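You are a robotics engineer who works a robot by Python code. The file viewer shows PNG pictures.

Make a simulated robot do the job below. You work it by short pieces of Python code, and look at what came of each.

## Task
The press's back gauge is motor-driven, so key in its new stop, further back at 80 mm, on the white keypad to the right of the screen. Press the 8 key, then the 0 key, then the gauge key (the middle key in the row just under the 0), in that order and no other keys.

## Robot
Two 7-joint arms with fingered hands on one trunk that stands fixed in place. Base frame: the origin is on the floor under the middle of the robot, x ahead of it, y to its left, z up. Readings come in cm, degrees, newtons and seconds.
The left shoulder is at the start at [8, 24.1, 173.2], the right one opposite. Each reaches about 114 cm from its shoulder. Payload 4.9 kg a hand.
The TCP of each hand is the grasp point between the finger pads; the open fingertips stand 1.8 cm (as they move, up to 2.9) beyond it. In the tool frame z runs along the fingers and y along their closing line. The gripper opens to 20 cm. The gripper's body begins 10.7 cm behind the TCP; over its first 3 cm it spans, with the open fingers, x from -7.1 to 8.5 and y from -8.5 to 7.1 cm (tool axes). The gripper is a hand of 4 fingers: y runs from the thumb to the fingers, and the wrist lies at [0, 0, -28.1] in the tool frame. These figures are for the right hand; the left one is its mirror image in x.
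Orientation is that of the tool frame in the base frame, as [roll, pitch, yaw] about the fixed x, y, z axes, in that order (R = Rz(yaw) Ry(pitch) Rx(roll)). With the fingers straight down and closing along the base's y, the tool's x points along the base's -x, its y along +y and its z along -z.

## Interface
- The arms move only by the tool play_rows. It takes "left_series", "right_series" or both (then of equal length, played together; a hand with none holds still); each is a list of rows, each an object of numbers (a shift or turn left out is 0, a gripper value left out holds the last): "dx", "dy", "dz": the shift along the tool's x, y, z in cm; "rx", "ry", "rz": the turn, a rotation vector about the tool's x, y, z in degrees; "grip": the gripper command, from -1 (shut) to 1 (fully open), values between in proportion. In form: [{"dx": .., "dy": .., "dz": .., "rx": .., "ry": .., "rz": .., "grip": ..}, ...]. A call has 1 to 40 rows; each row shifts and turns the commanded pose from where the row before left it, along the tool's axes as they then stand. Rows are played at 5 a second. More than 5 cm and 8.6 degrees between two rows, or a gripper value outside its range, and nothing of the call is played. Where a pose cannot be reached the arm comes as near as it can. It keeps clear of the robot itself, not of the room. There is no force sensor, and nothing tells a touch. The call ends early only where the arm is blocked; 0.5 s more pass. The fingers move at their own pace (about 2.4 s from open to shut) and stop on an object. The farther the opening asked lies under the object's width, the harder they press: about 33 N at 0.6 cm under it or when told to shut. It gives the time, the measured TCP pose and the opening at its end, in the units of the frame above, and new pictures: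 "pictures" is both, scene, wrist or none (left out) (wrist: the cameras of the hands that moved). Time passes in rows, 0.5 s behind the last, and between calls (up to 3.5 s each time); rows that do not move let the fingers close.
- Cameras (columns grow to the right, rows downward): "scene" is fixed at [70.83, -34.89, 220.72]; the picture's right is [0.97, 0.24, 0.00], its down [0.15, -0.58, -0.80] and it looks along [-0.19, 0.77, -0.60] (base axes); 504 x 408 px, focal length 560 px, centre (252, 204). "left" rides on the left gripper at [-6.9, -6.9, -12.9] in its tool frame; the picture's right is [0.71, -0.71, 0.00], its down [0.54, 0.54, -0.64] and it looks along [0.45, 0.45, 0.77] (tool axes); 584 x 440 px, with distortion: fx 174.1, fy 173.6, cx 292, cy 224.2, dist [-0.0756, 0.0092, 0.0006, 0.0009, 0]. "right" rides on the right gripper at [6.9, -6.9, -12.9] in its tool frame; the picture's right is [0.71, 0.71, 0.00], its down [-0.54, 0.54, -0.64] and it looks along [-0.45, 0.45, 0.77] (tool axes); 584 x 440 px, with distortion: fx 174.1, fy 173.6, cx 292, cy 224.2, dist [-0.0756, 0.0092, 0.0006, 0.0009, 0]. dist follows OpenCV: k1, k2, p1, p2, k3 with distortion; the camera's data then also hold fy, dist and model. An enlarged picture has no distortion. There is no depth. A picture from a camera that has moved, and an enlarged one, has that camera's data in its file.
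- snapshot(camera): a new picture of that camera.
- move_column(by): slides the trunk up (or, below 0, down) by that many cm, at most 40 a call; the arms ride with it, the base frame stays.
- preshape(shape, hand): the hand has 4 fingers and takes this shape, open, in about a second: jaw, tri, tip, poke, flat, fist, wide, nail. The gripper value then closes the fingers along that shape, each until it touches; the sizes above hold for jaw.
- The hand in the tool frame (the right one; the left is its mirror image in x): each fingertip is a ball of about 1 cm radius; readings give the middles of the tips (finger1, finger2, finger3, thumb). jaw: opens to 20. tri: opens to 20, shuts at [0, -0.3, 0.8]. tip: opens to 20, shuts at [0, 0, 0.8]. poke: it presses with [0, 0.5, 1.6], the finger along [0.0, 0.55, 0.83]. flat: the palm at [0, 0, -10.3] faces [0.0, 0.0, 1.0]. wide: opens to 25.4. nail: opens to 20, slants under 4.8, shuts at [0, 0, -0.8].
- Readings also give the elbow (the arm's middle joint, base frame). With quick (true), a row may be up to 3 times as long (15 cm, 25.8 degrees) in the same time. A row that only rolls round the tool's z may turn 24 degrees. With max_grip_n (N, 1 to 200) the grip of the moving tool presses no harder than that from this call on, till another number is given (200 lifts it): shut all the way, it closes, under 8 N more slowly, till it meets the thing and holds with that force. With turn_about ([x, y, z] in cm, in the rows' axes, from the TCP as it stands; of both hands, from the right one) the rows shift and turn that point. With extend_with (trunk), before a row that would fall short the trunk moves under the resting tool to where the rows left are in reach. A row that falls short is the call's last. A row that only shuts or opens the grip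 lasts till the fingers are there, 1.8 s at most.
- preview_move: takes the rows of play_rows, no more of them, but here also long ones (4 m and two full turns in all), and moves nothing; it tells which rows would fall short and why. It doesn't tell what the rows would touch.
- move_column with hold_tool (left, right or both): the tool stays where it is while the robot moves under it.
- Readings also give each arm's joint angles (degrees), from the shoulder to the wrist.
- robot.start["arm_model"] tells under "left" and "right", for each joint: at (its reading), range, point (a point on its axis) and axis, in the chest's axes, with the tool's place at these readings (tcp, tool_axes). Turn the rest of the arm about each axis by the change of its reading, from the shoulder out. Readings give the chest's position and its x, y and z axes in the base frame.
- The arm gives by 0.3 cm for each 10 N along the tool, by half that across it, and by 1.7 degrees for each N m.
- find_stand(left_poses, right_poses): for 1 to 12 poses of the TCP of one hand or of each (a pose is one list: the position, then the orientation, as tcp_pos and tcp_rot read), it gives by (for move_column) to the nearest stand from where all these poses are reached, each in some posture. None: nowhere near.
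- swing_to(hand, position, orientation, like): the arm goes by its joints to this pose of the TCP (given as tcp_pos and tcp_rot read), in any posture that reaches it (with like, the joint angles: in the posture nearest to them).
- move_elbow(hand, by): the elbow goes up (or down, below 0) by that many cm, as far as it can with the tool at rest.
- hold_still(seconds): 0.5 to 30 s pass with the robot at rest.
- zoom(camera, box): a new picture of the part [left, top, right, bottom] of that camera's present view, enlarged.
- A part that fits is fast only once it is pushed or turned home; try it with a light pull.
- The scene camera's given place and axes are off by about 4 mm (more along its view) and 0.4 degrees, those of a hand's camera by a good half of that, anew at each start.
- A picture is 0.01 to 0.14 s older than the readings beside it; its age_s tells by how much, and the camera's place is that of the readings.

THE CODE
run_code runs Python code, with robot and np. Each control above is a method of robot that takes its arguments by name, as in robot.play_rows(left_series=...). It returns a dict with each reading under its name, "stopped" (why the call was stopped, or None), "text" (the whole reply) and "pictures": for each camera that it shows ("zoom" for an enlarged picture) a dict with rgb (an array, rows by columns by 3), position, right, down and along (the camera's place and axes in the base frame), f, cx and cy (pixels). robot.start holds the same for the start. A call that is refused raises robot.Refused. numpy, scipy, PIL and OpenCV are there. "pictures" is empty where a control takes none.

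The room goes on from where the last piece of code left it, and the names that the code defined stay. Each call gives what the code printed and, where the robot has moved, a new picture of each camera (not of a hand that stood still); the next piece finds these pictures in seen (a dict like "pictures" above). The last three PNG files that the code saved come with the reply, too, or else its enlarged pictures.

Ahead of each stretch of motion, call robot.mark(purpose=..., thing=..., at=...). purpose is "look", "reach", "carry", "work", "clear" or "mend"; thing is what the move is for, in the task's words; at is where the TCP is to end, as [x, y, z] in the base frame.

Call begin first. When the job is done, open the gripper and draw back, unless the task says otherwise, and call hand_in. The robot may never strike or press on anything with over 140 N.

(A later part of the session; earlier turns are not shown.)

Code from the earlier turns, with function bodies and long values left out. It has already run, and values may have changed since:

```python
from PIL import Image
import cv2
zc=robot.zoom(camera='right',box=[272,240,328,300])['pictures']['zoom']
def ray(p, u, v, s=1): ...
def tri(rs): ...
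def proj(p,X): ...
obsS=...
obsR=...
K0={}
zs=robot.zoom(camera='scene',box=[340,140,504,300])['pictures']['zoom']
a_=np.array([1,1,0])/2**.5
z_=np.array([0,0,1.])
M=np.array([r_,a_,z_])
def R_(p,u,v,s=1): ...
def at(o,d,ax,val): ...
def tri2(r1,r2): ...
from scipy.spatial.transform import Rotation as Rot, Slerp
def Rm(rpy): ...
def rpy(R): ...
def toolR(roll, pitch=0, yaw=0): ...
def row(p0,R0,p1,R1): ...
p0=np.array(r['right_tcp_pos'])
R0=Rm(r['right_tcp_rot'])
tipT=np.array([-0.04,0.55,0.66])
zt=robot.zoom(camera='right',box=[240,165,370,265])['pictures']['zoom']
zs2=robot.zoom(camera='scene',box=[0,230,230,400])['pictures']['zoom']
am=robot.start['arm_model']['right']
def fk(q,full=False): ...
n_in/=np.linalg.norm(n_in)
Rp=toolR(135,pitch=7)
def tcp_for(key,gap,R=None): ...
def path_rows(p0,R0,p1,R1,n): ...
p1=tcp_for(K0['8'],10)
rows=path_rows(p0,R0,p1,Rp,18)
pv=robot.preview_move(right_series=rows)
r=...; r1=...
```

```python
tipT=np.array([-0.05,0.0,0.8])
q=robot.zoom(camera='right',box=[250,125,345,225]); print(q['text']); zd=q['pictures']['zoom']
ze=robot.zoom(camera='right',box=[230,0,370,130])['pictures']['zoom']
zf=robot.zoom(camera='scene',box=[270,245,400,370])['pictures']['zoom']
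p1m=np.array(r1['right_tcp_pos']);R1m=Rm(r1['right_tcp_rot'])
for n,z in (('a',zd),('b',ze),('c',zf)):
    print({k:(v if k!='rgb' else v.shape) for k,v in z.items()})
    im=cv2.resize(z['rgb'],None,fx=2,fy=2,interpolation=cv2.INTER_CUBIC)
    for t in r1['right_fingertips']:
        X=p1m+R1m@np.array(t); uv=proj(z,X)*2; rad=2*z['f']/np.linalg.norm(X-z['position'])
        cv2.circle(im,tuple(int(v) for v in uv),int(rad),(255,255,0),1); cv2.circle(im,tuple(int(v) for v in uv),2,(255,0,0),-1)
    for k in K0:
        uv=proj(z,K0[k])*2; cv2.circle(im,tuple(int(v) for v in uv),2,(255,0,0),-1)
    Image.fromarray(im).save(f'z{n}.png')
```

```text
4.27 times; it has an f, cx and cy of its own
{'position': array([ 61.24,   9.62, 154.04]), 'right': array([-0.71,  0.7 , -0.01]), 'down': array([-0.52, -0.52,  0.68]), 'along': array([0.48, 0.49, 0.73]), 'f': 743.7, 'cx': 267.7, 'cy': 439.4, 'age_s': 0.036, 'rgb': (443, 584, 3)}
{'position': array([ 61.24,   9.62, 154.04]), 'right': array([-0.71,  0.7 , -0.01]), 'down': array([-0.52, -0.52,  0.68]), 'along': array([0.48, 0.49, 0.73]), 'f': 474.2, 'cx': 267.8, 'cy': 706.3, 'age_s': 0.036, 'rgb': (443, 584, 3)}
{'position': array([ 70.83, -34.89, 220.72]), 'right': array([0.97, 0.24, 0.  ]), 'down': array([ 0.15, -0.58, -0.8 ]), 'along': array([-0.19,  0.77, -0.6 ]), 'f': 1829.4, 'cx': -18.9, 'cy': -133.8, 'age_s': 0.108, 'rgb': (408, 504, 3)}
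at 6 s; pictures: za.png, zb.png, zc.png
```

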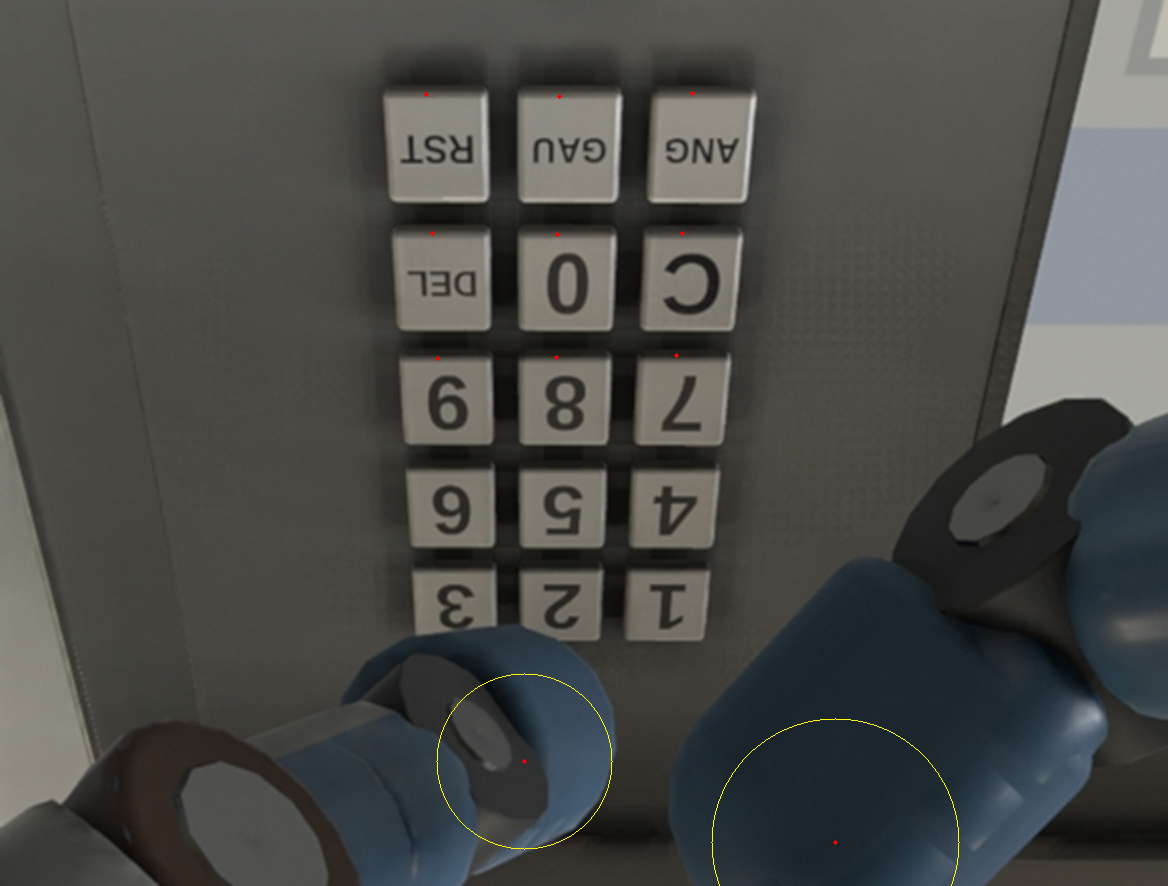

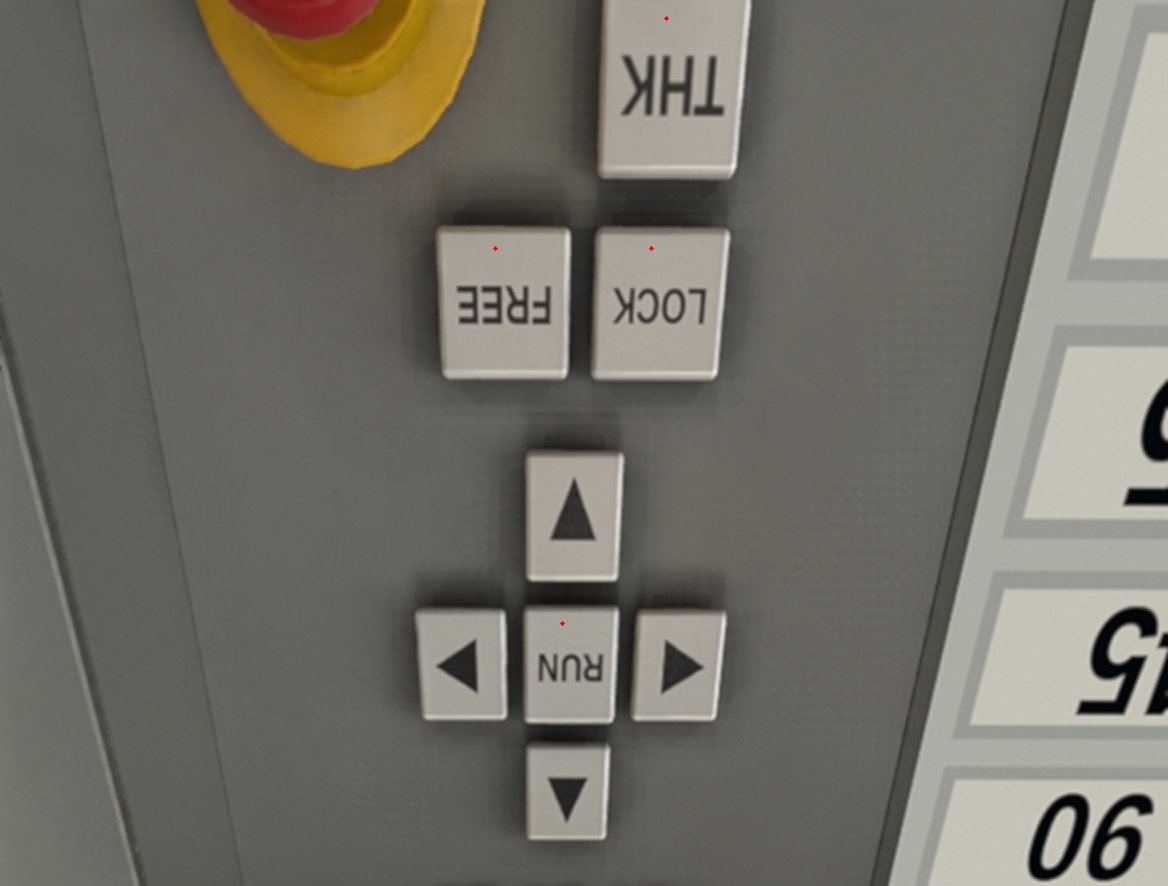

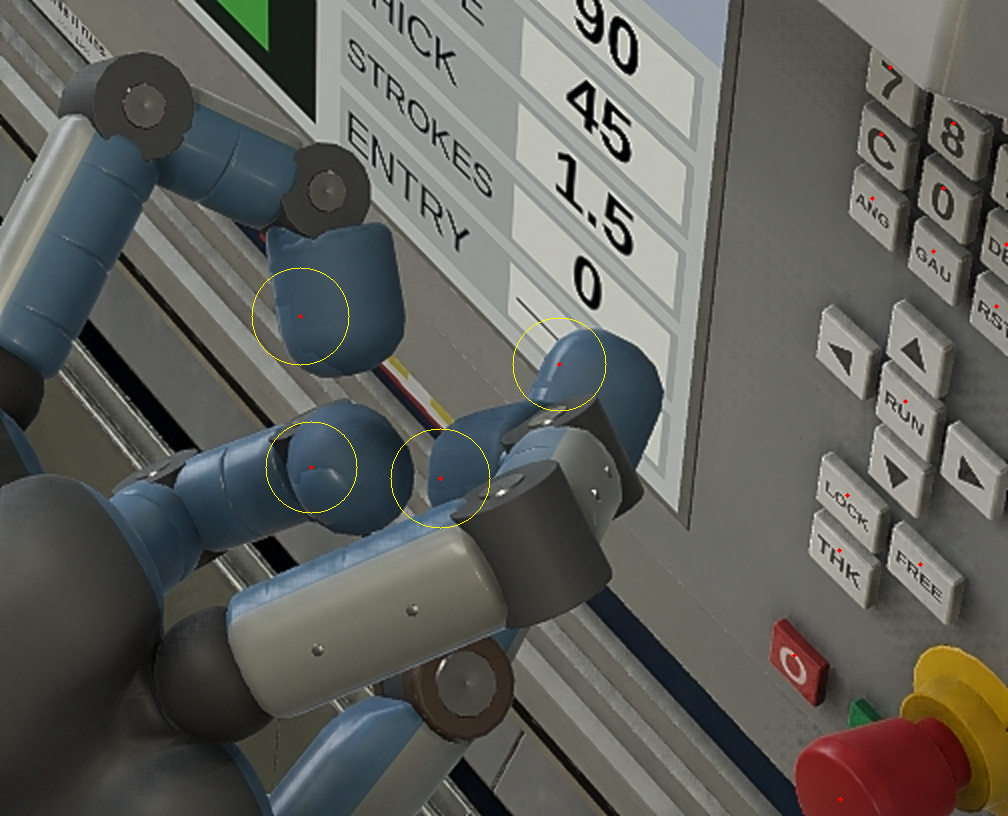

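```python
from scipy.optimize import least_squares
camT=np.array([6.9,-6.9,-12.9])
print('cam from reading',p1m+R1m@camT, zd['position'])
print('start', np.array(robot.start['right_tcp_pos'])+Rm(robot.start['right_tcp_rot'])@camT, zc['position'])
OBS=[] # (view id, cam type, pic, key, u, v)
for k,(p,u,v) in obsS.items(): OBS.append(('s','scene',p,k,u/2,v/2))
for k,(u,v) in obsR.items(): OBS.append(('r0','right',zc,k,u/2,v/2))
for k,(u,v) in {'RST':(437,149),'GAU':(569,150),'ANG':(701,150),'DEL':(442,283),'0':(567,283),'C':(692,284),'9':(447,402),'8':(565,402),'7':(681,403)}.items(): OBS.append(('r1','right',zd,k,u/2,v/2))
for k,(u,v) in {'THK':(673,86),'LOCK':(659,305),'FREE':(504,304),'RUN':(570,667)}.items(): OBS.append(('r1','right',ze,k,u/2,v/2))
def corr(p,c6,v6=np.zeros(6)):
    A=np.array([p['right'],p['down'],p['along']]).T
    U_,_,V_=np.linalg.svd(A); A=U_@V_
    e=c6+v6
    A2=A@Rot.from_rotvec(np.radians(e[3:])).as_matrix()
    q=dict(p); q['position']=p['position']+A@e[:3]; q['right'],q['down'],q['along']=A2.T
    return q
def BA(OBS,K0):
    keys=[k for k in K0 if sum(o[3]==k for o in OBS)>=2]; views=sorted({o[0] for o in OBS if o[1]!='scene'})
    def unpack(x):
        return {'scene':x[:6],'right':x[6:12]},{v:x[12+6*i:18+6*i] for i,v in enumerate(views)},{k:x[12+6*len(views)+3*i:15+6*len(views)+3*i] for i,k in enumerate(keys)}
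    def f(x):
        C,V,K=unpack(x); res=[]
        for v,c,p,k,u,w in OBS:
            if k in K: res+=list((proj(corr(p,C[c],V.get(v,np.zeros(6))),K[k])-[u,w])/(3 if k=='estop' else 0.7))
        res+=list(C['scene']/[.3,.3,.5,.3,.3,.3])+list(C['right']/[.15,.15,.25,.2,.2,.2])
        for v in views: res+=list(V[v]/[.04,.04,.04,.07,.07,.07])
        return np.array(res)
    x0=np.concatenate([np.zeros(12+6*len(views))]+[K0[k] for k in keys])
    s=least_squares(f,x0); cov=np.linalg.inv(s.jac.T@s.jac); sd=np.sqrt(np.diag(cov))
    return unpack(s.x),unpack(sd),s
(C1,V1,K1),(sC,sV,sK),s=BA(OBS,K0)
print(2*s.cost,len(s.fun)-len(s.x),C1,V1,sC)
for k in K1: print(k,K1[k],M@K1[k],sK[k])
P=np.array([K1[k] for k in K1 if k not in('estop','O')]); c=P.mean(0); print(np.linalg.svd(P-c)[1:])
```

```text
cam from reading [ 61.27   9.6  154.06] [ 61.24   9.62 154.04]
start [ 42.66 -11.88 194.05] [ 42.63 -11.86 194.24]
12.637822143373537 41 {'scene': array([-0.16, -0.32,  0.07,  0.05, -0.21, -0.11]), 'right': array([-0.07, -0.07,  0.12,  0.04,  0.06,  0.09])} {'r0': array([ 0.  , -0.  ,  0.  ,  0.01,  0.01,  0.01]), 'r1': array([-0.01, -0.  ,  0.  , -0.  , -0.01, -0.  ])} {'scene': array([0.23, 0.19, 0.37, 0.14, 0.17, 0.24]), 'right': array([0.14, 0.13, 0.16, 0.15, 0.09, 0.14])}
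7 [ 75.56  27.64 166.88] [ 33.89  72.97 166.88] [0.13 0.15 0.14]
8 [ 76.93  26.21 166.84] [ 35.86  72.94 166.84] [0.14 0.15 0.14]
9 [ 78.33  24.83 166.85] [ 37.83  72.95 166.85] [0.14 0.15 0.14]
C [ 75.63  27.68 164.86] [ 33.91  73.06 164.86] [0.14 0.15 0.14]
0 [ 77.03  26.3  164.86] [ 35.87  73.06 164.86] [0.14 0.15 0.14]
DEL [ 78.41  24.9  164.86] [ 37.83  73.05 164.86] [0.14 0.15 0.15]
ANG [ 75.73  27.76 162.88] [ 33.92  73.18 162.88] [0.14 0.16 0.15]
GAU [ 77.12  26.38 162.89] [ 35.88  73.19 162.89] [0.14 0.15 0.15]
RST [ 78.52  25.01 162.88] [ 37.84  73.2  162.88] [0.14 0.15 0.15]
RUN [ 77.26  26.74 157.74] [ 35.72  73.54 157.74] [0.15 0.16 0.17]
LOCK [ 76.53  27.86 153.12] [ 34.42  73.82 153.12] [0.15 0.18 0.19]
THK [ 76.64  27.99 151.02] [ 34.4   73.98 151.02] [0.16 0.18 0.21]
FREE [ 78.33  26.12 153.12] [ 36.92  73.85 153.12] [0.16 0.17 0.19]
O [ 76.17  28.91 145.81] [ 33.42  74.3  145.81] [0.17 0.21 0.26]
estop [ 77.22  21.79 149.56] [ 39.2   70.01 149.56] [0.2  0.3  0.38]
(array([19.82,  5.22,  0.05]), array([[ 0.01,  0.08, -1.  ],
       [ 0.71, -0.7 , -0.05],
       [-0.71, -0.71, -0.07]]))
at 6 s; pictures: none, as the robot has not moved
```

```python
zh=robot.zoom(camera='right',box=[180,180,400,330])['pictures']['zoom']
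zl2=robot.zoom(camera='left',box=[95,0,195,75])['pictures']['zoom']
zf2=robot.zoom(camera='scene',box=[300,275,384,343])['pictures']['zoom']
for n,z,c in (('a',zh,'right'),('b',zl2,None),('c',zf2,'scene')):
    im=cv2.resize(z['rgb'],None,fx=2,fy=2,interpolation=cv2.INTER_CUBIC)
    if c:
        zz=corr(z,C1[c])
        for t in r1['right_fingertips']:
            X=p1m+R1m@np.array(t); uv=proj(zz,X)*2; rad=2*z['f']/np.linalg.norm(X-z['position'])
            cv2.circle(im,tuple(int(v) for v in uv),int(rad),(255,255,0),1); cv2.circle(im,tuple(int(v) for v in uv),2,(255,0,0),-1)
    Image.fromarray(im).save(f'z{n}.png')
```

```text
at 6 s; pictures: za.png, zb.png, zc.png
```

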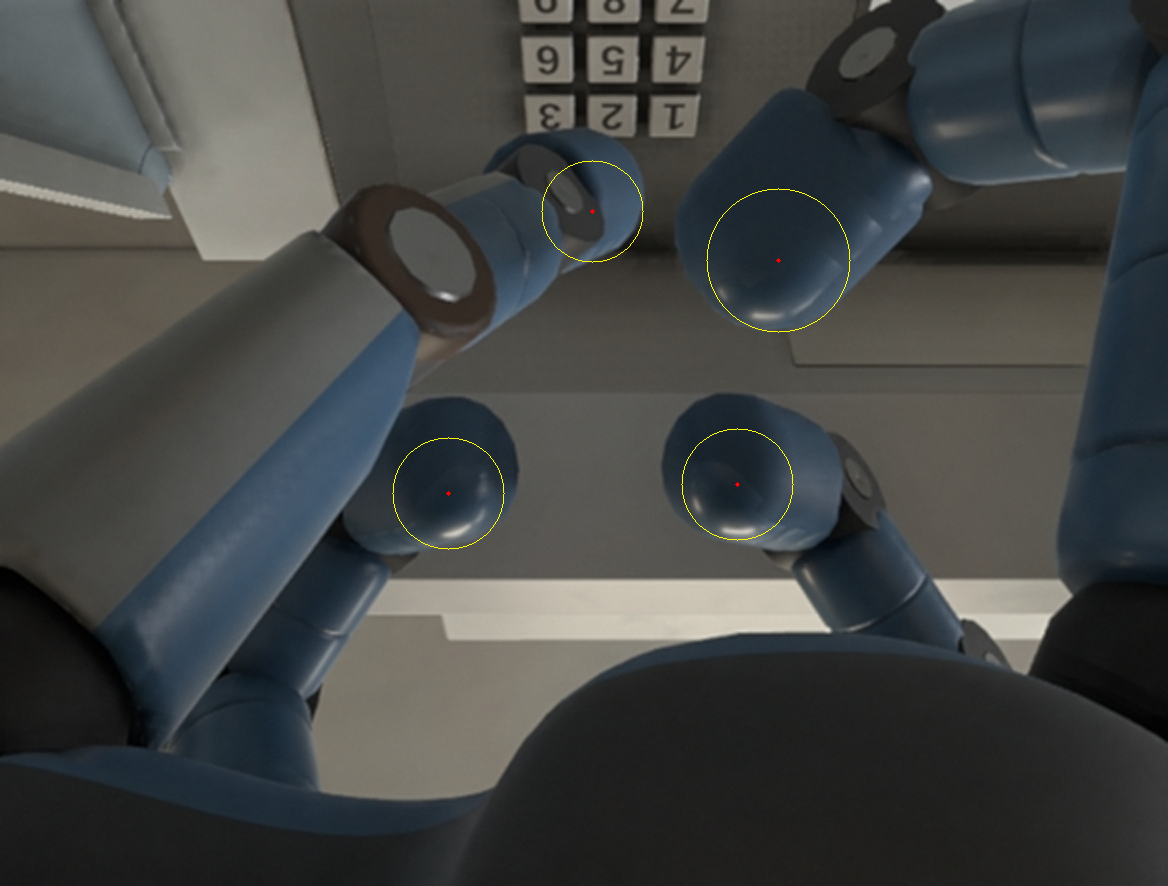

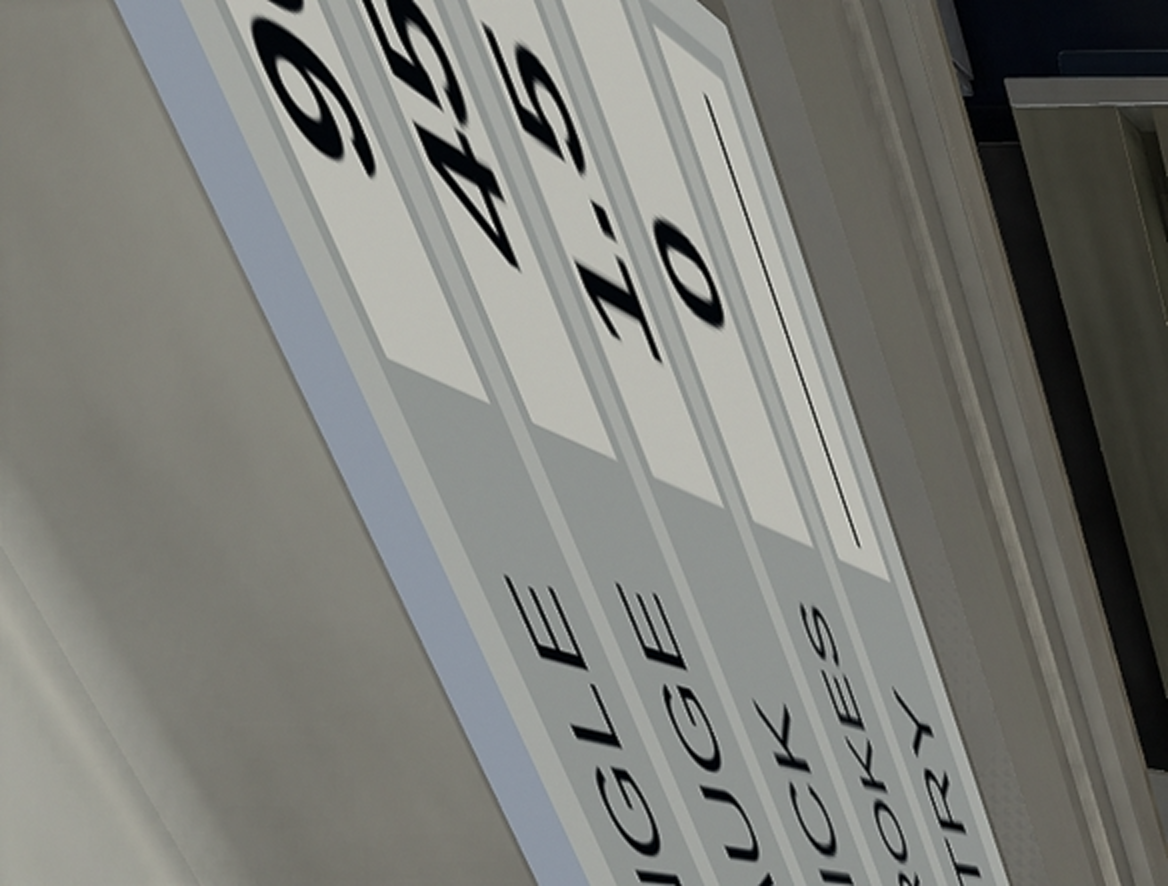

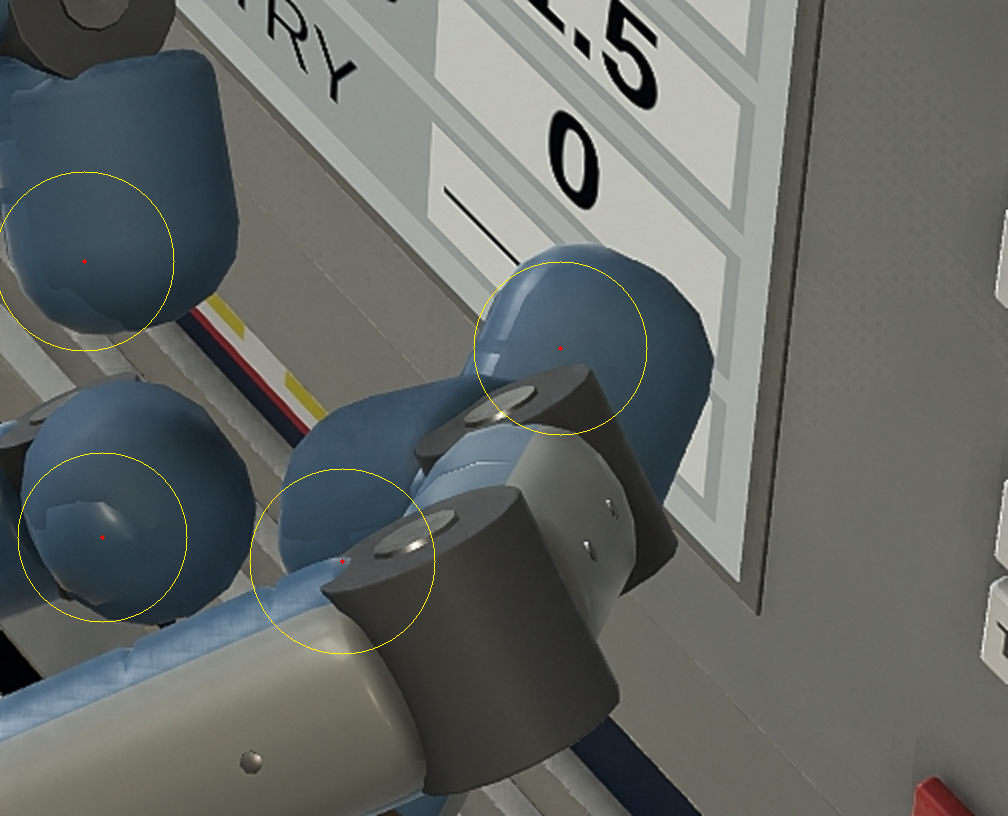

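```python
zsC=corr(zs,C1['scene']); zhC=corr(zh,C1['right'])
for n,(us,vs),vh in (('bottom front',(617,652),393),('front low',(485,608),579),('front top',(507,499),615),('back',(822,545),262)):
    print(n,tri2(R_(zsC,us,vs,2),R_(zhC,584,vh,2)))
# knuckle hinge centres (side caps) in tool frame, from scene and hand pictures
zfC=corr(zf,C1['scene'])
for n,(u,v) in (('finger2 knuckle cap',(143,104)),('finger2 last joint cap',(325,191))):
    o,d=ray(zfC,u,v,2); oT=R1m.T@(o-p1m); dT=R1m.T@d
    print(n,at(oT,dT,0,-1.1))
o,d=ray(zhC,432,253,2); print('thumb mid joint',at(R1m.T@(o-p1m),R1m.T@d,0,1.1))
o,d=ray(zhC,565,192,2); print('thumb last joint',at(R1m.T@(o-p1m),R1m.T@d,0,1.1))
o,d=ray(zhC,868,52,2); print('f1 last joint',at(R1m.T@(o-p1m),R1m.T@d,1,-1.1))
n_in=np.array([0.706,0.705,0.066]); n_in/=np.linalg.norm(n_in)
pp=tcp_for(K1['8'],-0.5)
for t in ([-1.2,10.3,-3],[-10.3,1.2,-3],[-1.2,10.3,-5],[-6.9,6.9,-11]):
    print(t,M@(pp+Rp@np.array(t)))
```

```text
bottom front (array([ 44.55,  66.28, 176.79]), array([ 36.74,  66.28, 176.79]))
front low (array([ 44.48,  61.71, 180.21]), array([ 36.75,  61.71, 180.21]))
front top (array([ 44.41,  61.75, 183.13]), array([ 36.77,  61.75, 183.13]))
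back (array([ 44.68,  72.48, 177.27]), array([ 36.76,  72.48, 177.27]))
finger2 knuckle cap [-1.1   9.28 -5.38]
finger2 last joint cap [-1.1   6.08 -2.75]
thumb mid joint [ 1.1  -3.79 -4.87]
thumb last joint [ 1.1  -1.77 -1.55]
f1 last joint [ 5.88 -1.1  -2.74]
[-1.2, 10.3, -3] [ 29.39  67.68 174.38]
[-10.3, 1.2, -3] [ 42.26  67.68 174.38]
[-1.2, 10.3, -5] [ 29.39  65.7  174.13]
[-6.9, 6.9, -11] [ 35.83  59.54 175.02]
at 6 s; pictures: none, as the robot has not moved
```

```python
def pose(r): return np.array(r['right_tcp_pos']),Rm(r['right_tcp_rot'])
def aim(key,gap): return tcp_for(key,gap)+0.1*Rp[:,1]
pa,Ra=pose(r1)
p2=aim(K1['8'],2.0)
robot.mark(purpose='reach',thing='the 8 key',at=[float(v) for v in p2])
rows=path_rows(pa,Ra,p2,Rp,7)
r2=robot.play_rows(right_series=rows); print(r2['text']); print(p2,rpy(Rp))
p2m,R2m=pose(r2)
zg=robot.zoom(camera='right',box=[245,140,345,240])['pictures']['zoom']
zi=robot.zoom(camera='right',box=[230,0,370,150])['pictures']['zoom']
zj=robot.zoom(camera='scene',box=[345,240,445,320])['pictures']['zoom']
def overlay(z,c,r,name,C,K):
    im=cv2.resize(z['rgb'],None,fx=2,fy=2,interpolation=cv2.INTER_CUBIC)
    zz=corr(z,C[c]); p,R=pose(r)
    X=p+R@np.array(r['right_fingertips'][3]); uv=proj(zz,X)*2; rad=2*z['f']/np.linalg.norm(X-z['position'])
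    cv2.circle(im,tuple(int(v) for v in uv),int(rad),(255,255,0),1); cv2.circle(im,tuple(int(v) for v in uv),2,(255,255,0),-1)
    for k in K:
        uv=proj(zz,K[k])*2; cv2.circle(im,tuple(int(round(v)) for v in uv),2,(255,0,0),-1)
    Image.fromarray(im).save(name)
overlay(zg,'right',r2,'za.png',C1,K1);overlay(zi,'right',r2,'zb.png',C1,K1);overlay(zj,'scene',r2,'zc.png',C1,K1)
```

```text
time: 8.1
left_tcp_pos: [38.0, 32.41, 183.83]
left_tcp_rot: [-179.9, -0.1, -179.8]
left_gripper_width: 19.97
left_shape: jaw
left_fingertips: [[-11.02, -0.03, 0.75], [0.07, 11.01, 0.83], [10.96, 0.0, 0.82], [0.04, -10.94, 0.77]]
left_joint angles: [77.8, 110.5, -40.5, 121.6, -42.3, 115.1, -25.4]
left_elbow: [19.09, 63.62, 191.7]
right_tcp_pos: [74.36, 23.72, 166.49]
right_tcp_rot: [79.8, 44.6, 127.8]
right_gripper_width: 0.0
right_shape: poke
right_fingertips: [[3.45, -0.01, -3.77], [-0.01, 3.4, -3.78], [-3.46, -0.03, -3.95], [-0.06, -0.01, 0.8]]
right_joint angles: [21.8, 58.0, -78.5, 112.8, -11.8, -38.7, 20.0]
right_elbow: [44.95, -34.79, 150.0]
right joints allow a turn about the tool's z of: [300.0, -280.0]
trunk travel left (down, up): [-75.0, 9.0]
chest position: [0.66, 0.29, 173.14]
chest axes: [[1.0, -0.0001, -0.0038], [0.0, 1.0, -0.002], [0.0038, 0.002, 1.0]]
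[ 74.18  23.61 166.58] [ 80.15  44.57 128.05]
at 8 s; pictures: scene, right, za.png, zb.png, zc.png
```

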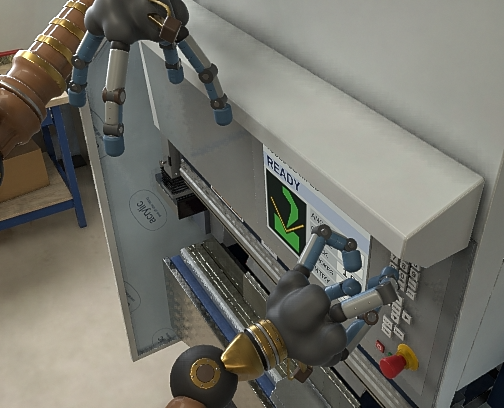

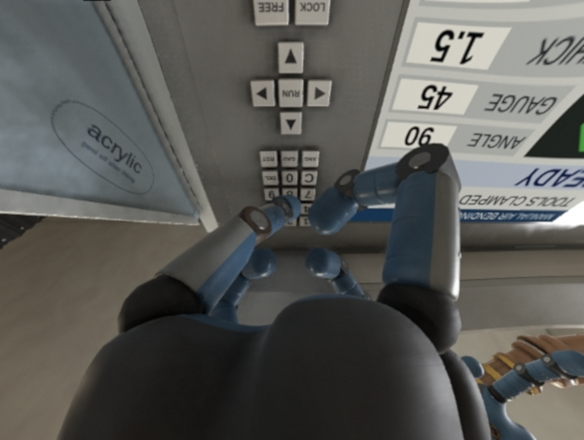

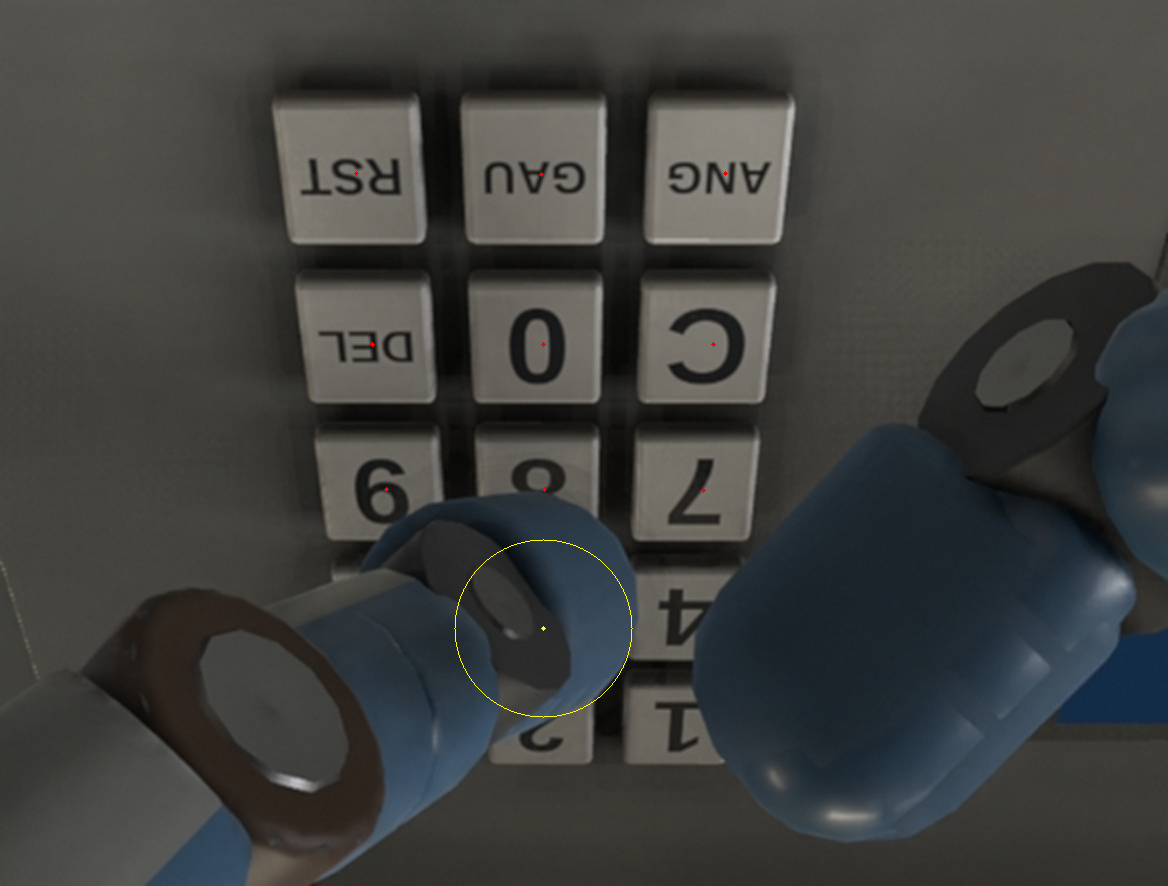

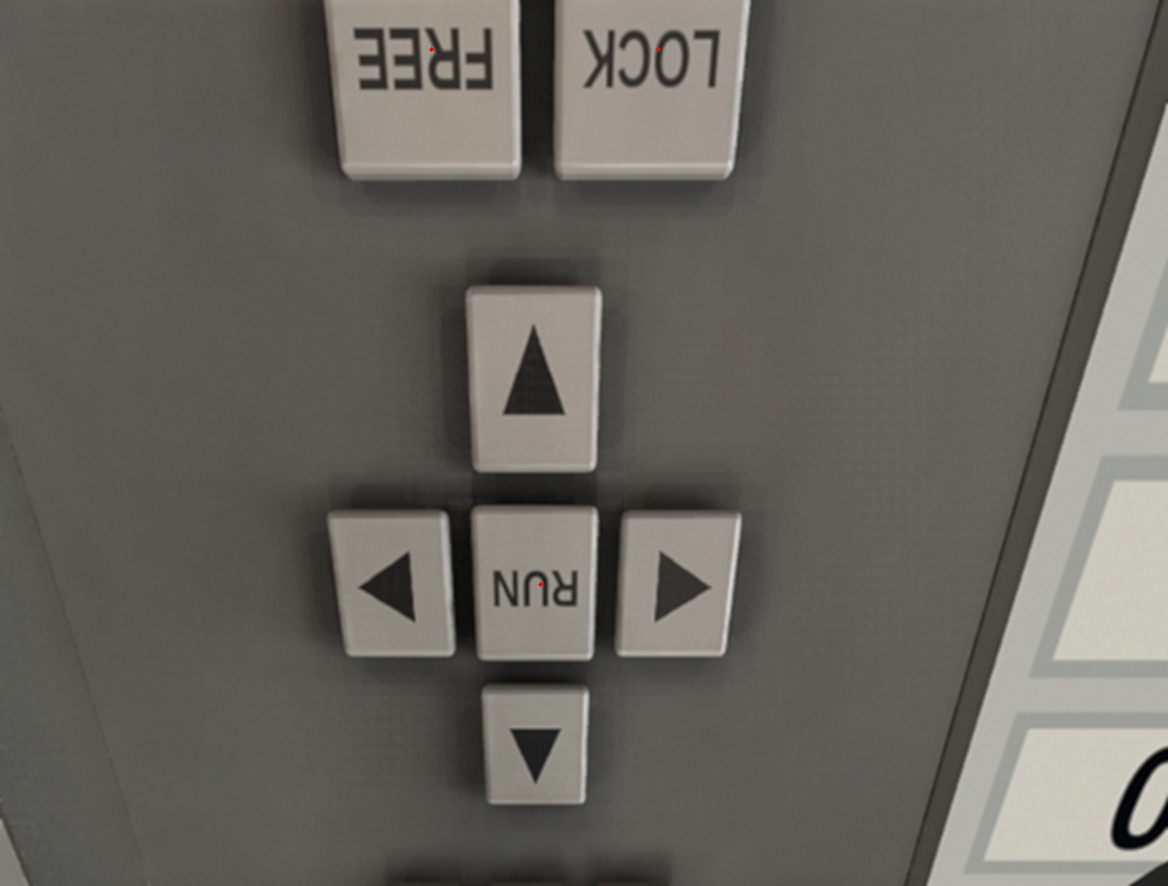

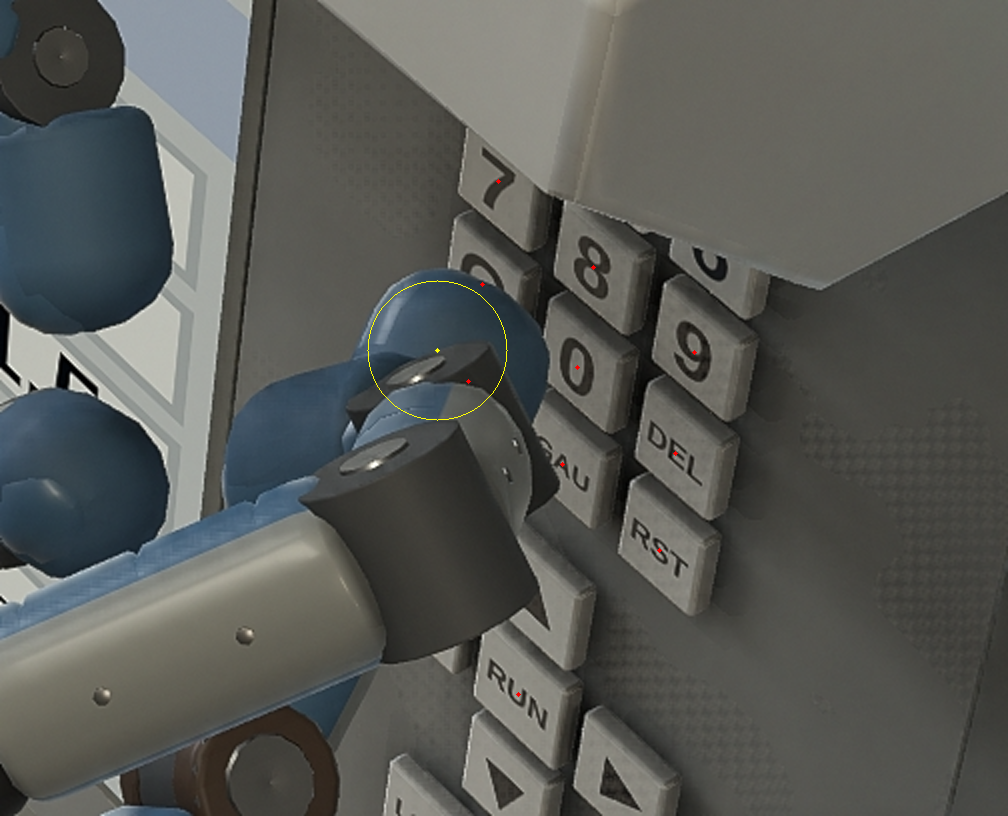

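```python
for k,(u,v) in {'RST':(351,177),'GAU':(534,177),'ANG':(719,177),'DEL':(365,347),'0':(537,347),'C':(706,347),'9':(381,492),'7':(695,492)}.items(): OBS.append(('r2','right',zg,k,u/2,v/2))
for k,(u,v) in {'FREE':(424,59),'LOCK':(652,59),'RUN':(535,588)}.items(): OBS.append(('r2','right',zi,k,u/2,v/2))
(C2,V2,K2),(sC,sV,sK),s=BA(OBS,K1)
print(2*s.cost,len(s.fun)-len(s.x),C2,V2)
for k in ('8','0','GAU'): print(k,K2[k],M@K2[k],sK[k])
P=np.array([K2[k] for k in K2 if k not in('estop','O')]); c=P.mean(0); n_in=np.linalg.svd(P-c)[2][2]; n_in*=np.sign(n_in[0]); print(n_in)
u_=np.cross(n_in,z_); u_/=np.linalg.norm(u_); v_=np.cross(u_,n_in); PM=np.array([u_,v_,n_in]); print(PM)
def rel(r,key):
    p,R=pose(r); return PM@(p+R@np.array(r['right_fingertips'][3])+n_in-key)   # right, up, depth of the ball's front
print(rel(r2,K2['8']))
print('cam',p2m+R2m@camT,zg['position'])
def entry():
    return robot.zoom(camera='left',box=[95,0,195,75])['pictures']['zoom']
e0=entry(); e0b=entry()
print(np.abs(e0['rgb'].astype(float)-e0b['rgb']).mean())
```

```text
18.116307666237486 63 {'scene': array([-0.16, -0.31,  0.03,  0.07, -0.18, -0.1 ]), 'right': array([-0.06, -0.09,  0.09,  0.  ,  0.05,  0.1 ])} {'r0': array([-0.01, -0.  ,  0.  ,  0.01,  0.  ,  0.03]), 'r1': array([-0.03,  0.  ,  0.02, -0.02, -0.03, -0.01]), 'r2': array([ 0.03, -0.01, -0.02,  0.01,  0.04,  0.  ])}
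8 [ 76.97  26.21 166.86] [ 35.9   72.96 166.86] [0.12 0.13 0.13]
0 [ 77.06  26.3  164.88] [ 35.9   73.09 164.88] [0.13 0.13 0.13]
GAU [ 77.16  26.38 162.9 ] [ 35.91  73.22 162.9 ] [0.13 0.13 0.14]
[0.71 0.71 0.07]
[[ 0.71 -0.71  0.  ]
 [-0.05 -0.05  1.  ]
 [ 0.71  0.71  0.07]]
[-0.04 -0.05 -1.83]
cam [ 66.19  15.53 155.18] [ 66.04  15.6  155.32]
2.653788768978633
at 8 s; pictures: 038_zoom.png, 039_zoom.png
```

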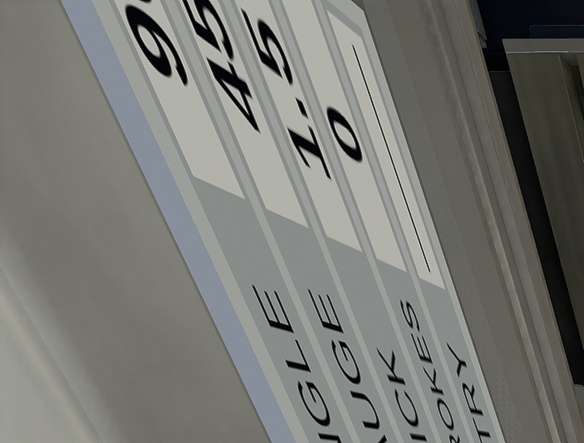

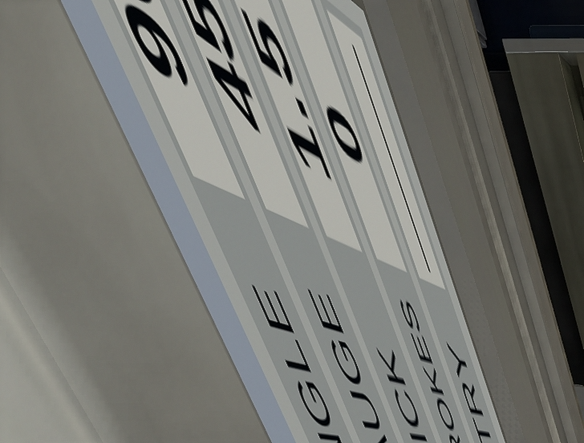

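```python
s40,c40=np.sin(np.radians(40)),np.cos(np.radians(40)); h=2**-.5
Ac=np.array([[h,h,0],[-c40*h,c40*h,-s40],[-s40*h,s40*h,c40]]).T
def tool_from_cam(z,v6=np.zeros(6)):
    q=corr(z,np.zeros(6),v6); R=np.array([q['right'],q['down'],q['along']]).T@Ac.T
    return q['position']-R@camT,R
def relp(p,R,key): return PM@(p+R@tipT+n_in-key)
for z,v,rr in ((zc,'r0',robot.start),(zd,'r1',r1),(zg,'r2',r2)):
    p,R=tool_from_cam(z); p_,R_c=tool_from_cam(z,V2[v]); print(p,rpy(R),p_,rr['right_tcp_pos'],rr['right_tcp_rot'])
print(relp(*tool_from_cam(zg,V2['r2']),K2['8']))
sn=robot.snapshot(camera='right'); print(sn['text']); print(tool_from_cam(sn['pictures']['right'])[0])
```

```text
[ 49.52  -4.97 181.33] [-179.89    0.01 -179.89] [ 49.52  -4.98 181.32] [49.51, -4.98, 181.13] [180.0, -0.2, -180.0]
[ 69.35  17.9  165.33] [ 79.89  44.85 128.16] [ 69.38  17.88 165.35] [69.42, 17.86, 165.33] [80.0, 44.8, 128.1]
[ 74.23  23.8  166.6 ] [ 79.99  44.58 127.96] [ 74.2   23.83 166.58] [74.36, 23.72, 166.49] [79.8, 44.6, 127.8]
[-0.24  0.04 -1.86]
taken
[ 74.23  23.8  166.6 ]
at 8 s; pictures: none, as the robot has not moved
```

```python
def gray(z): 
    g=cv2.GaussianBlur(cv2.cvtColor(z['rgb'],cv2.COLOR_RGB2GRAY).astype(np.float32),(0,0),1.5); return g/np.median(g[20:300,170:440])
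maskE=np.zeros((443,584),np.uint8); cv2.fillPoly(maskE,[np.array([[331,20],[358,40],[442,286],[423,277]])],1)
def changed(ea,eb):
    ga,gb=gray(ea),gray(eb); W=np.eye(2,3,dtype=np.float32)
    m=np.zeros((443,584),np.uint8); m[5:430,100:470]=1
    try: _,W=cv2.findTransformECC(ga,gb,W,cv2.MOTION_AFFINE,(3,100,1e-5),m,5)
    except Exception as e: print('ecc',e)
    gw=cv2.warpAffine(gb,W,(584,443),flags=cv2.INTER_LINEAR|cv2.WARP_INVERSE_MAP,borderMode=cv2.BORDER_REPLICATE)
    return int(((np.abs(gw-ga)>0.3)&(maskE>0)).sum())
print('null',changed(e0,e0b))
def prows(steps):
    out=[]
    for st in steps:
        d=Rp.T@(PM.T@np.array(st,float)); out.append(dict(dx=float(d[0]),dy=float(d[1]),dz=float(d[2])))
    return out
def tcp_at(key,rud): return [float(v) for v in key+PM.T@np.array(rud)-n_in-Rp@tipT]
def views():
    return (robot.zoom(camera='right',box=[245,140,345,240])['pictures']['zoom'],robot.zoom(camera='scene',box=[360,245,444,313])['pictures']['zoom'],entry())
robot.mark(purpose='work',thing='the 8 key',at=tcp_at(K2['8'],[-0.22,0.2,0.45]))
rb=robot.play_rows(right_series=prows([(0,0.08,0.55),(0,0.08,0.75),(0,0,0.5),(0,0,0.3),(0,0,0.2)]))
depth=0.44
vb=views(); ch=changed(e0,vb[2]); print('bottom',rb['stopped'],rel(rb,K2['8']),relp(*tool_from_cam(vb[0]),K2['8']),rb['right_fingertips'][3],ch)
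if ch<40 and rb['stopped'] is None:
    rb=robot.play_rows(right_series=prows([(0,0,0.22)])); depth+=0.22
    vb=views(); ch=changed(e0,vb[2]); print('deeper',rb['stopped'],rel(rb,K2['8']),relp(*tool_from_cam(vb[0]),K2['8']),rb['right_fingertips'][3],ch)
back=depth+1.1
if ch>=40:
    robot.mark(purpose='reach',thing='the 0 key',at=tcp_at(K2['0'],[-0.22,0.2,-1.1]))
    r3=robot.play_rows(right_series=prows([(0,0,-0.35*back),(0,0,-0.45*back),(0,-0.5,-0.2*back),(0,-0.98,0),(0,-0.5,0)]))
else:
    robot.mark(purpose='clear',thing='the 8 key',at=tcp_at(K2['8'],[-0.22,0.2,-1.1]))
    r3=robot.play_rows(right_series=prows([(0,0,-0.35*back),(0,0,-0.45*back),(0,0,-0.2*back)]))
print(r3['text']); print(rel(r3,K2['0']))
v3=views()
overlay(vb[0],'right',rb,'za.png',C2,K2)
Image.fromarray(np.hstack([cv2.resize(vb[1]['rgb'],(547,443)),v3[2]['rgb']])).save('zb.png')
overlay(v3[0],'right',r3,'zc.png',C2,K2)
```

```text
null 0
bottom None [-0.31  0.44 -0.25] [-0.02  0.3  -0.04] [0.02, 0.25, 0.73] 673
time: 11.2
left_tcp_pos: [38.05, 32.48, 183.87]
left_tcp_rot: [-179.9, -0.1, -179.8]
left_gripper_width: 19.97
left_shape: jaw
left_fingertips: [[-11.02, -0.03, 0.75], [0.07, 11.01, 0.83], [10.96, 0.0, 0.82], [0.04, -10.94, 0.77]]
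left_joint angles: [77.8, 110.5, -40.4, 121.5, -42.3, 115.1, -25.4]
left_elbow: [19.24, 63.36, 191.72]
right_tcp_pos: [74.81, 24.44, 164.82]
right_tcp_rot: [79.9, 44.6, 127.8]
right_gripper_width: 0.0
right_shape: poke
right_fingertips: [[3.45, -0.01, -3.77], [-0.01, 3.4, -3.78], [-3.46, -0.03, -3.95], [-0.01, -0.06, 0.85]]
right_joint angles: [21.1, 56.4, -78.7, 110.7, -14.0, -37.0, 20.5]
right_elbow: [44.59, -33.66, 149.17]
right joints allow a turn about the tool's z of: [300.0, -280.0]
trunk travel left (down, up): [-75.0, 9.0]
chest position: [0.68, 0.38, 173.17]
chest axes: [[1.0, 0.0, -0.0038], [0.0, 1.0, -0.0021], [0.0038, 0.0021, 1.0]]
[-0.23  0.14 -1.05]
at 11 s; pictures: scene, right, za.png, zb.png, zc.png
```

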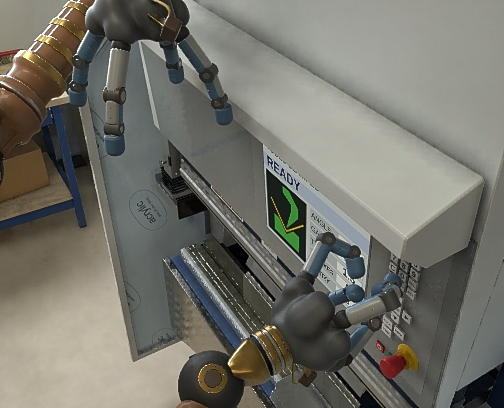

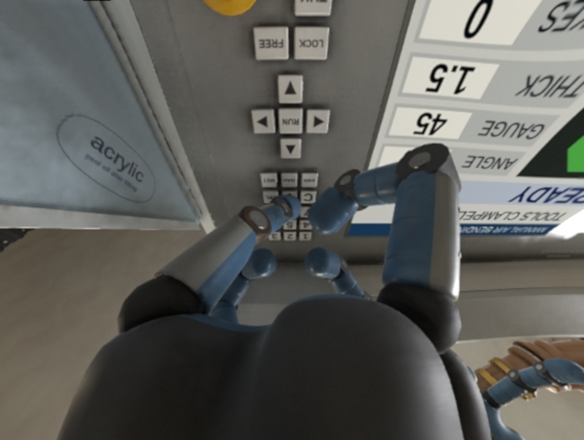

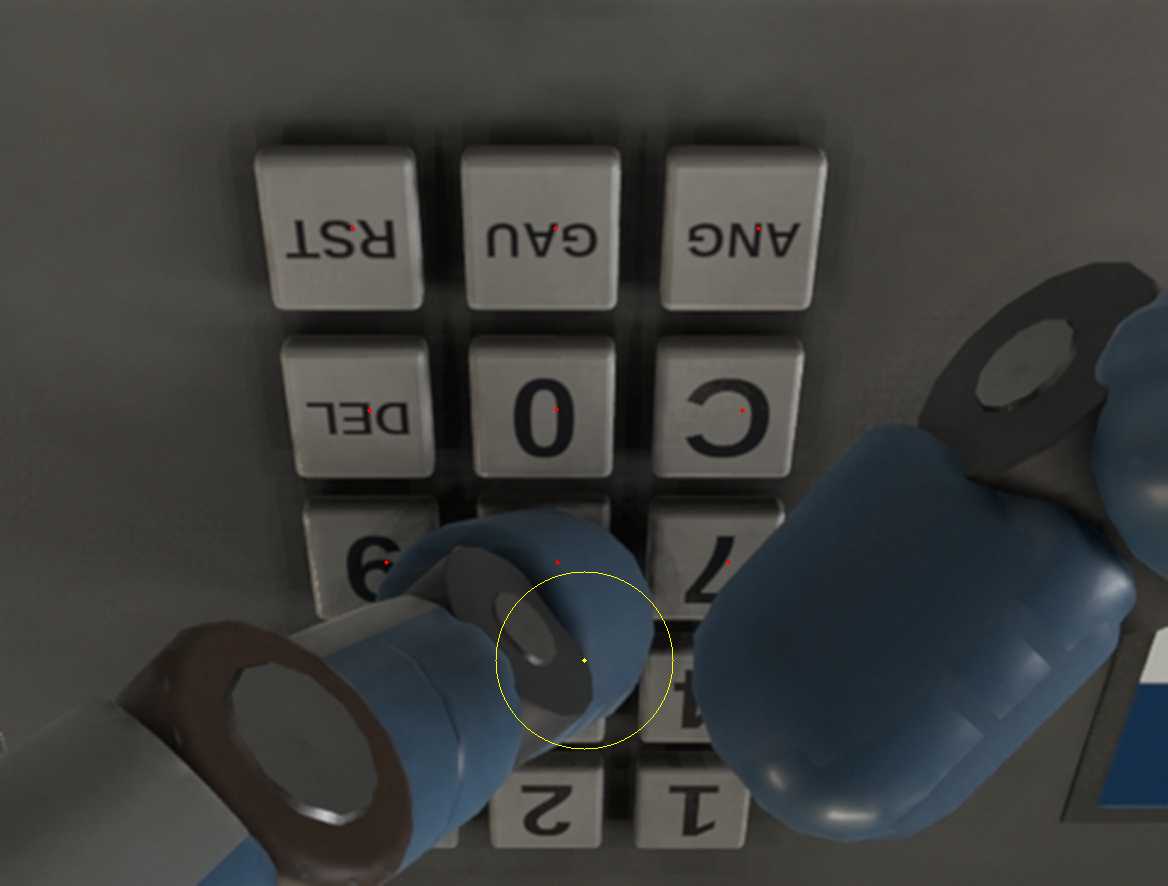

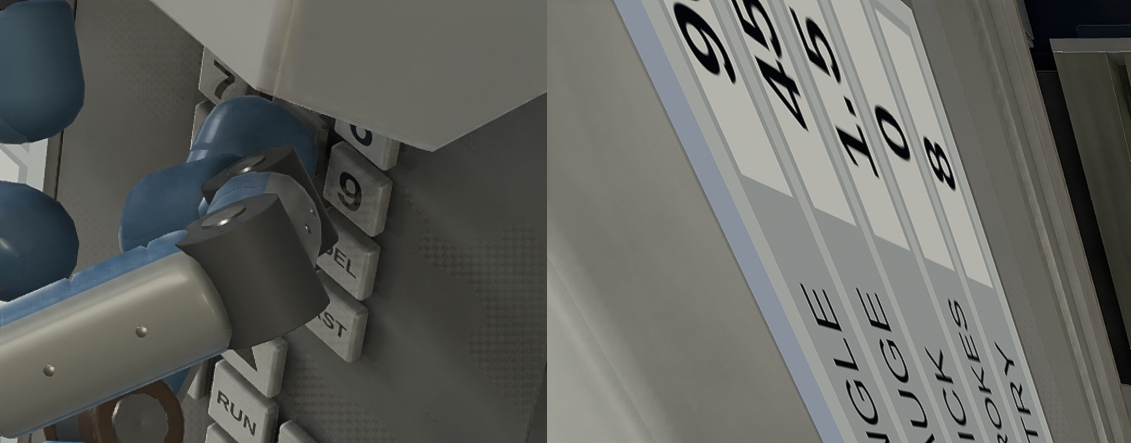

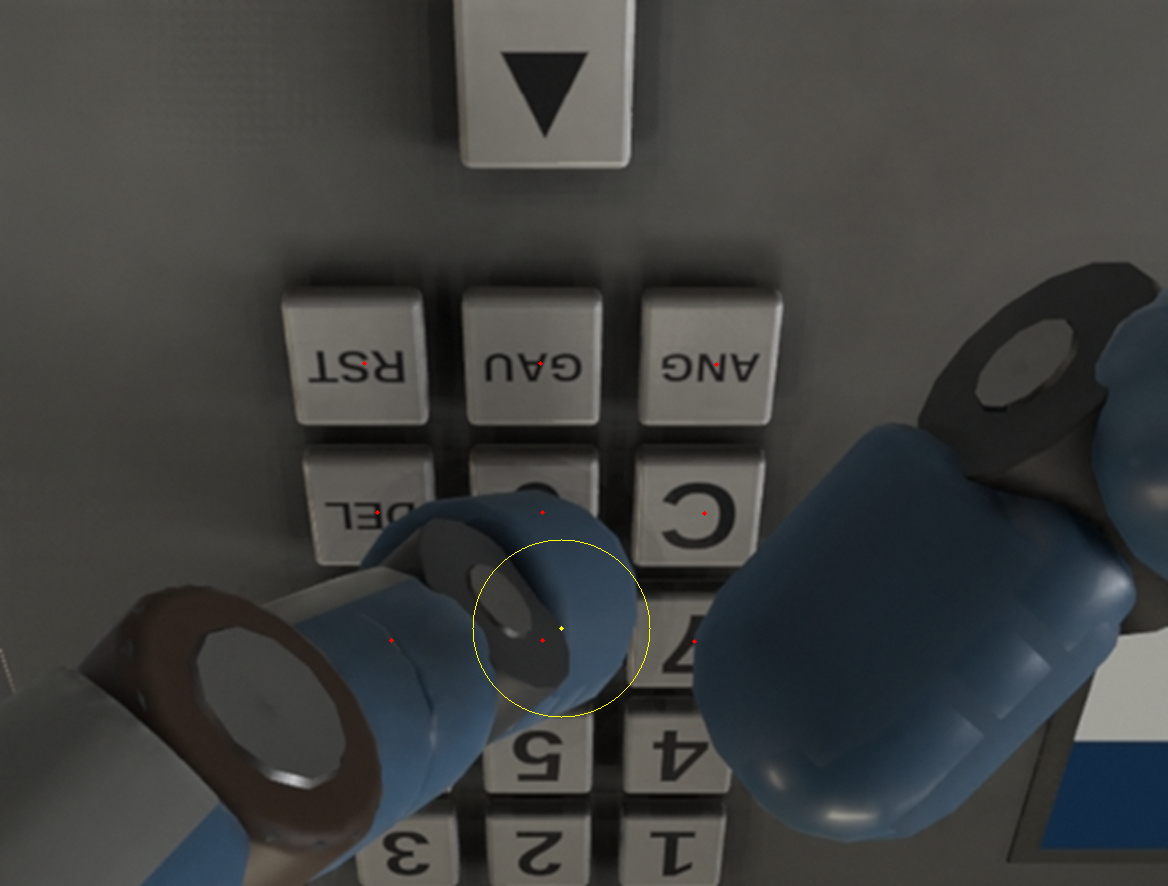

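```python
def pnp(z,obs):
    def f(v):
        q=corr(z,C2['right'],v); res=[]
        for k,(u,w) in obs.items(): res+=list((proj(q,K2[k])-np.array([u,w])/2)/0.7)
        return np.array(res+list(v/[.1,.1,.1,.1,.1,.1]))
    s=least_squares(f,np.zeros(6)); return tool_from_cam(z,s.x),2*s.cost
(pb,Rb),c=pnp(vb[0],{'RST':(341,240),'GAU':(542,240),'ANG':(743,240),'DEL':(358,418),'0':(544,418),'C':(728,419)})
print('bottom of 8',relp(pb,Rb,K2['8']),c,rpy(Rb))
(p3,R3),c=pnp(v3[0],{'RST':(357,366),'GAU':(533,366),'ANG':(710,366),'C':(699,515)})
rel3=relp(p3,R3,K2['0']); print('before 0',rel3,c,rpy(R3))
```

```text
bottom of 8 [-0.15  0.16 -0.07] 4.900872552482144 [ 80.12  44.56 127.99]
before 0 [-0.27  0.21 -1.1 ] 1.1584780887641402 [ 80.01  44.67 127.9 ]
at 11 s; pictures: none, as the robot has not moved
```

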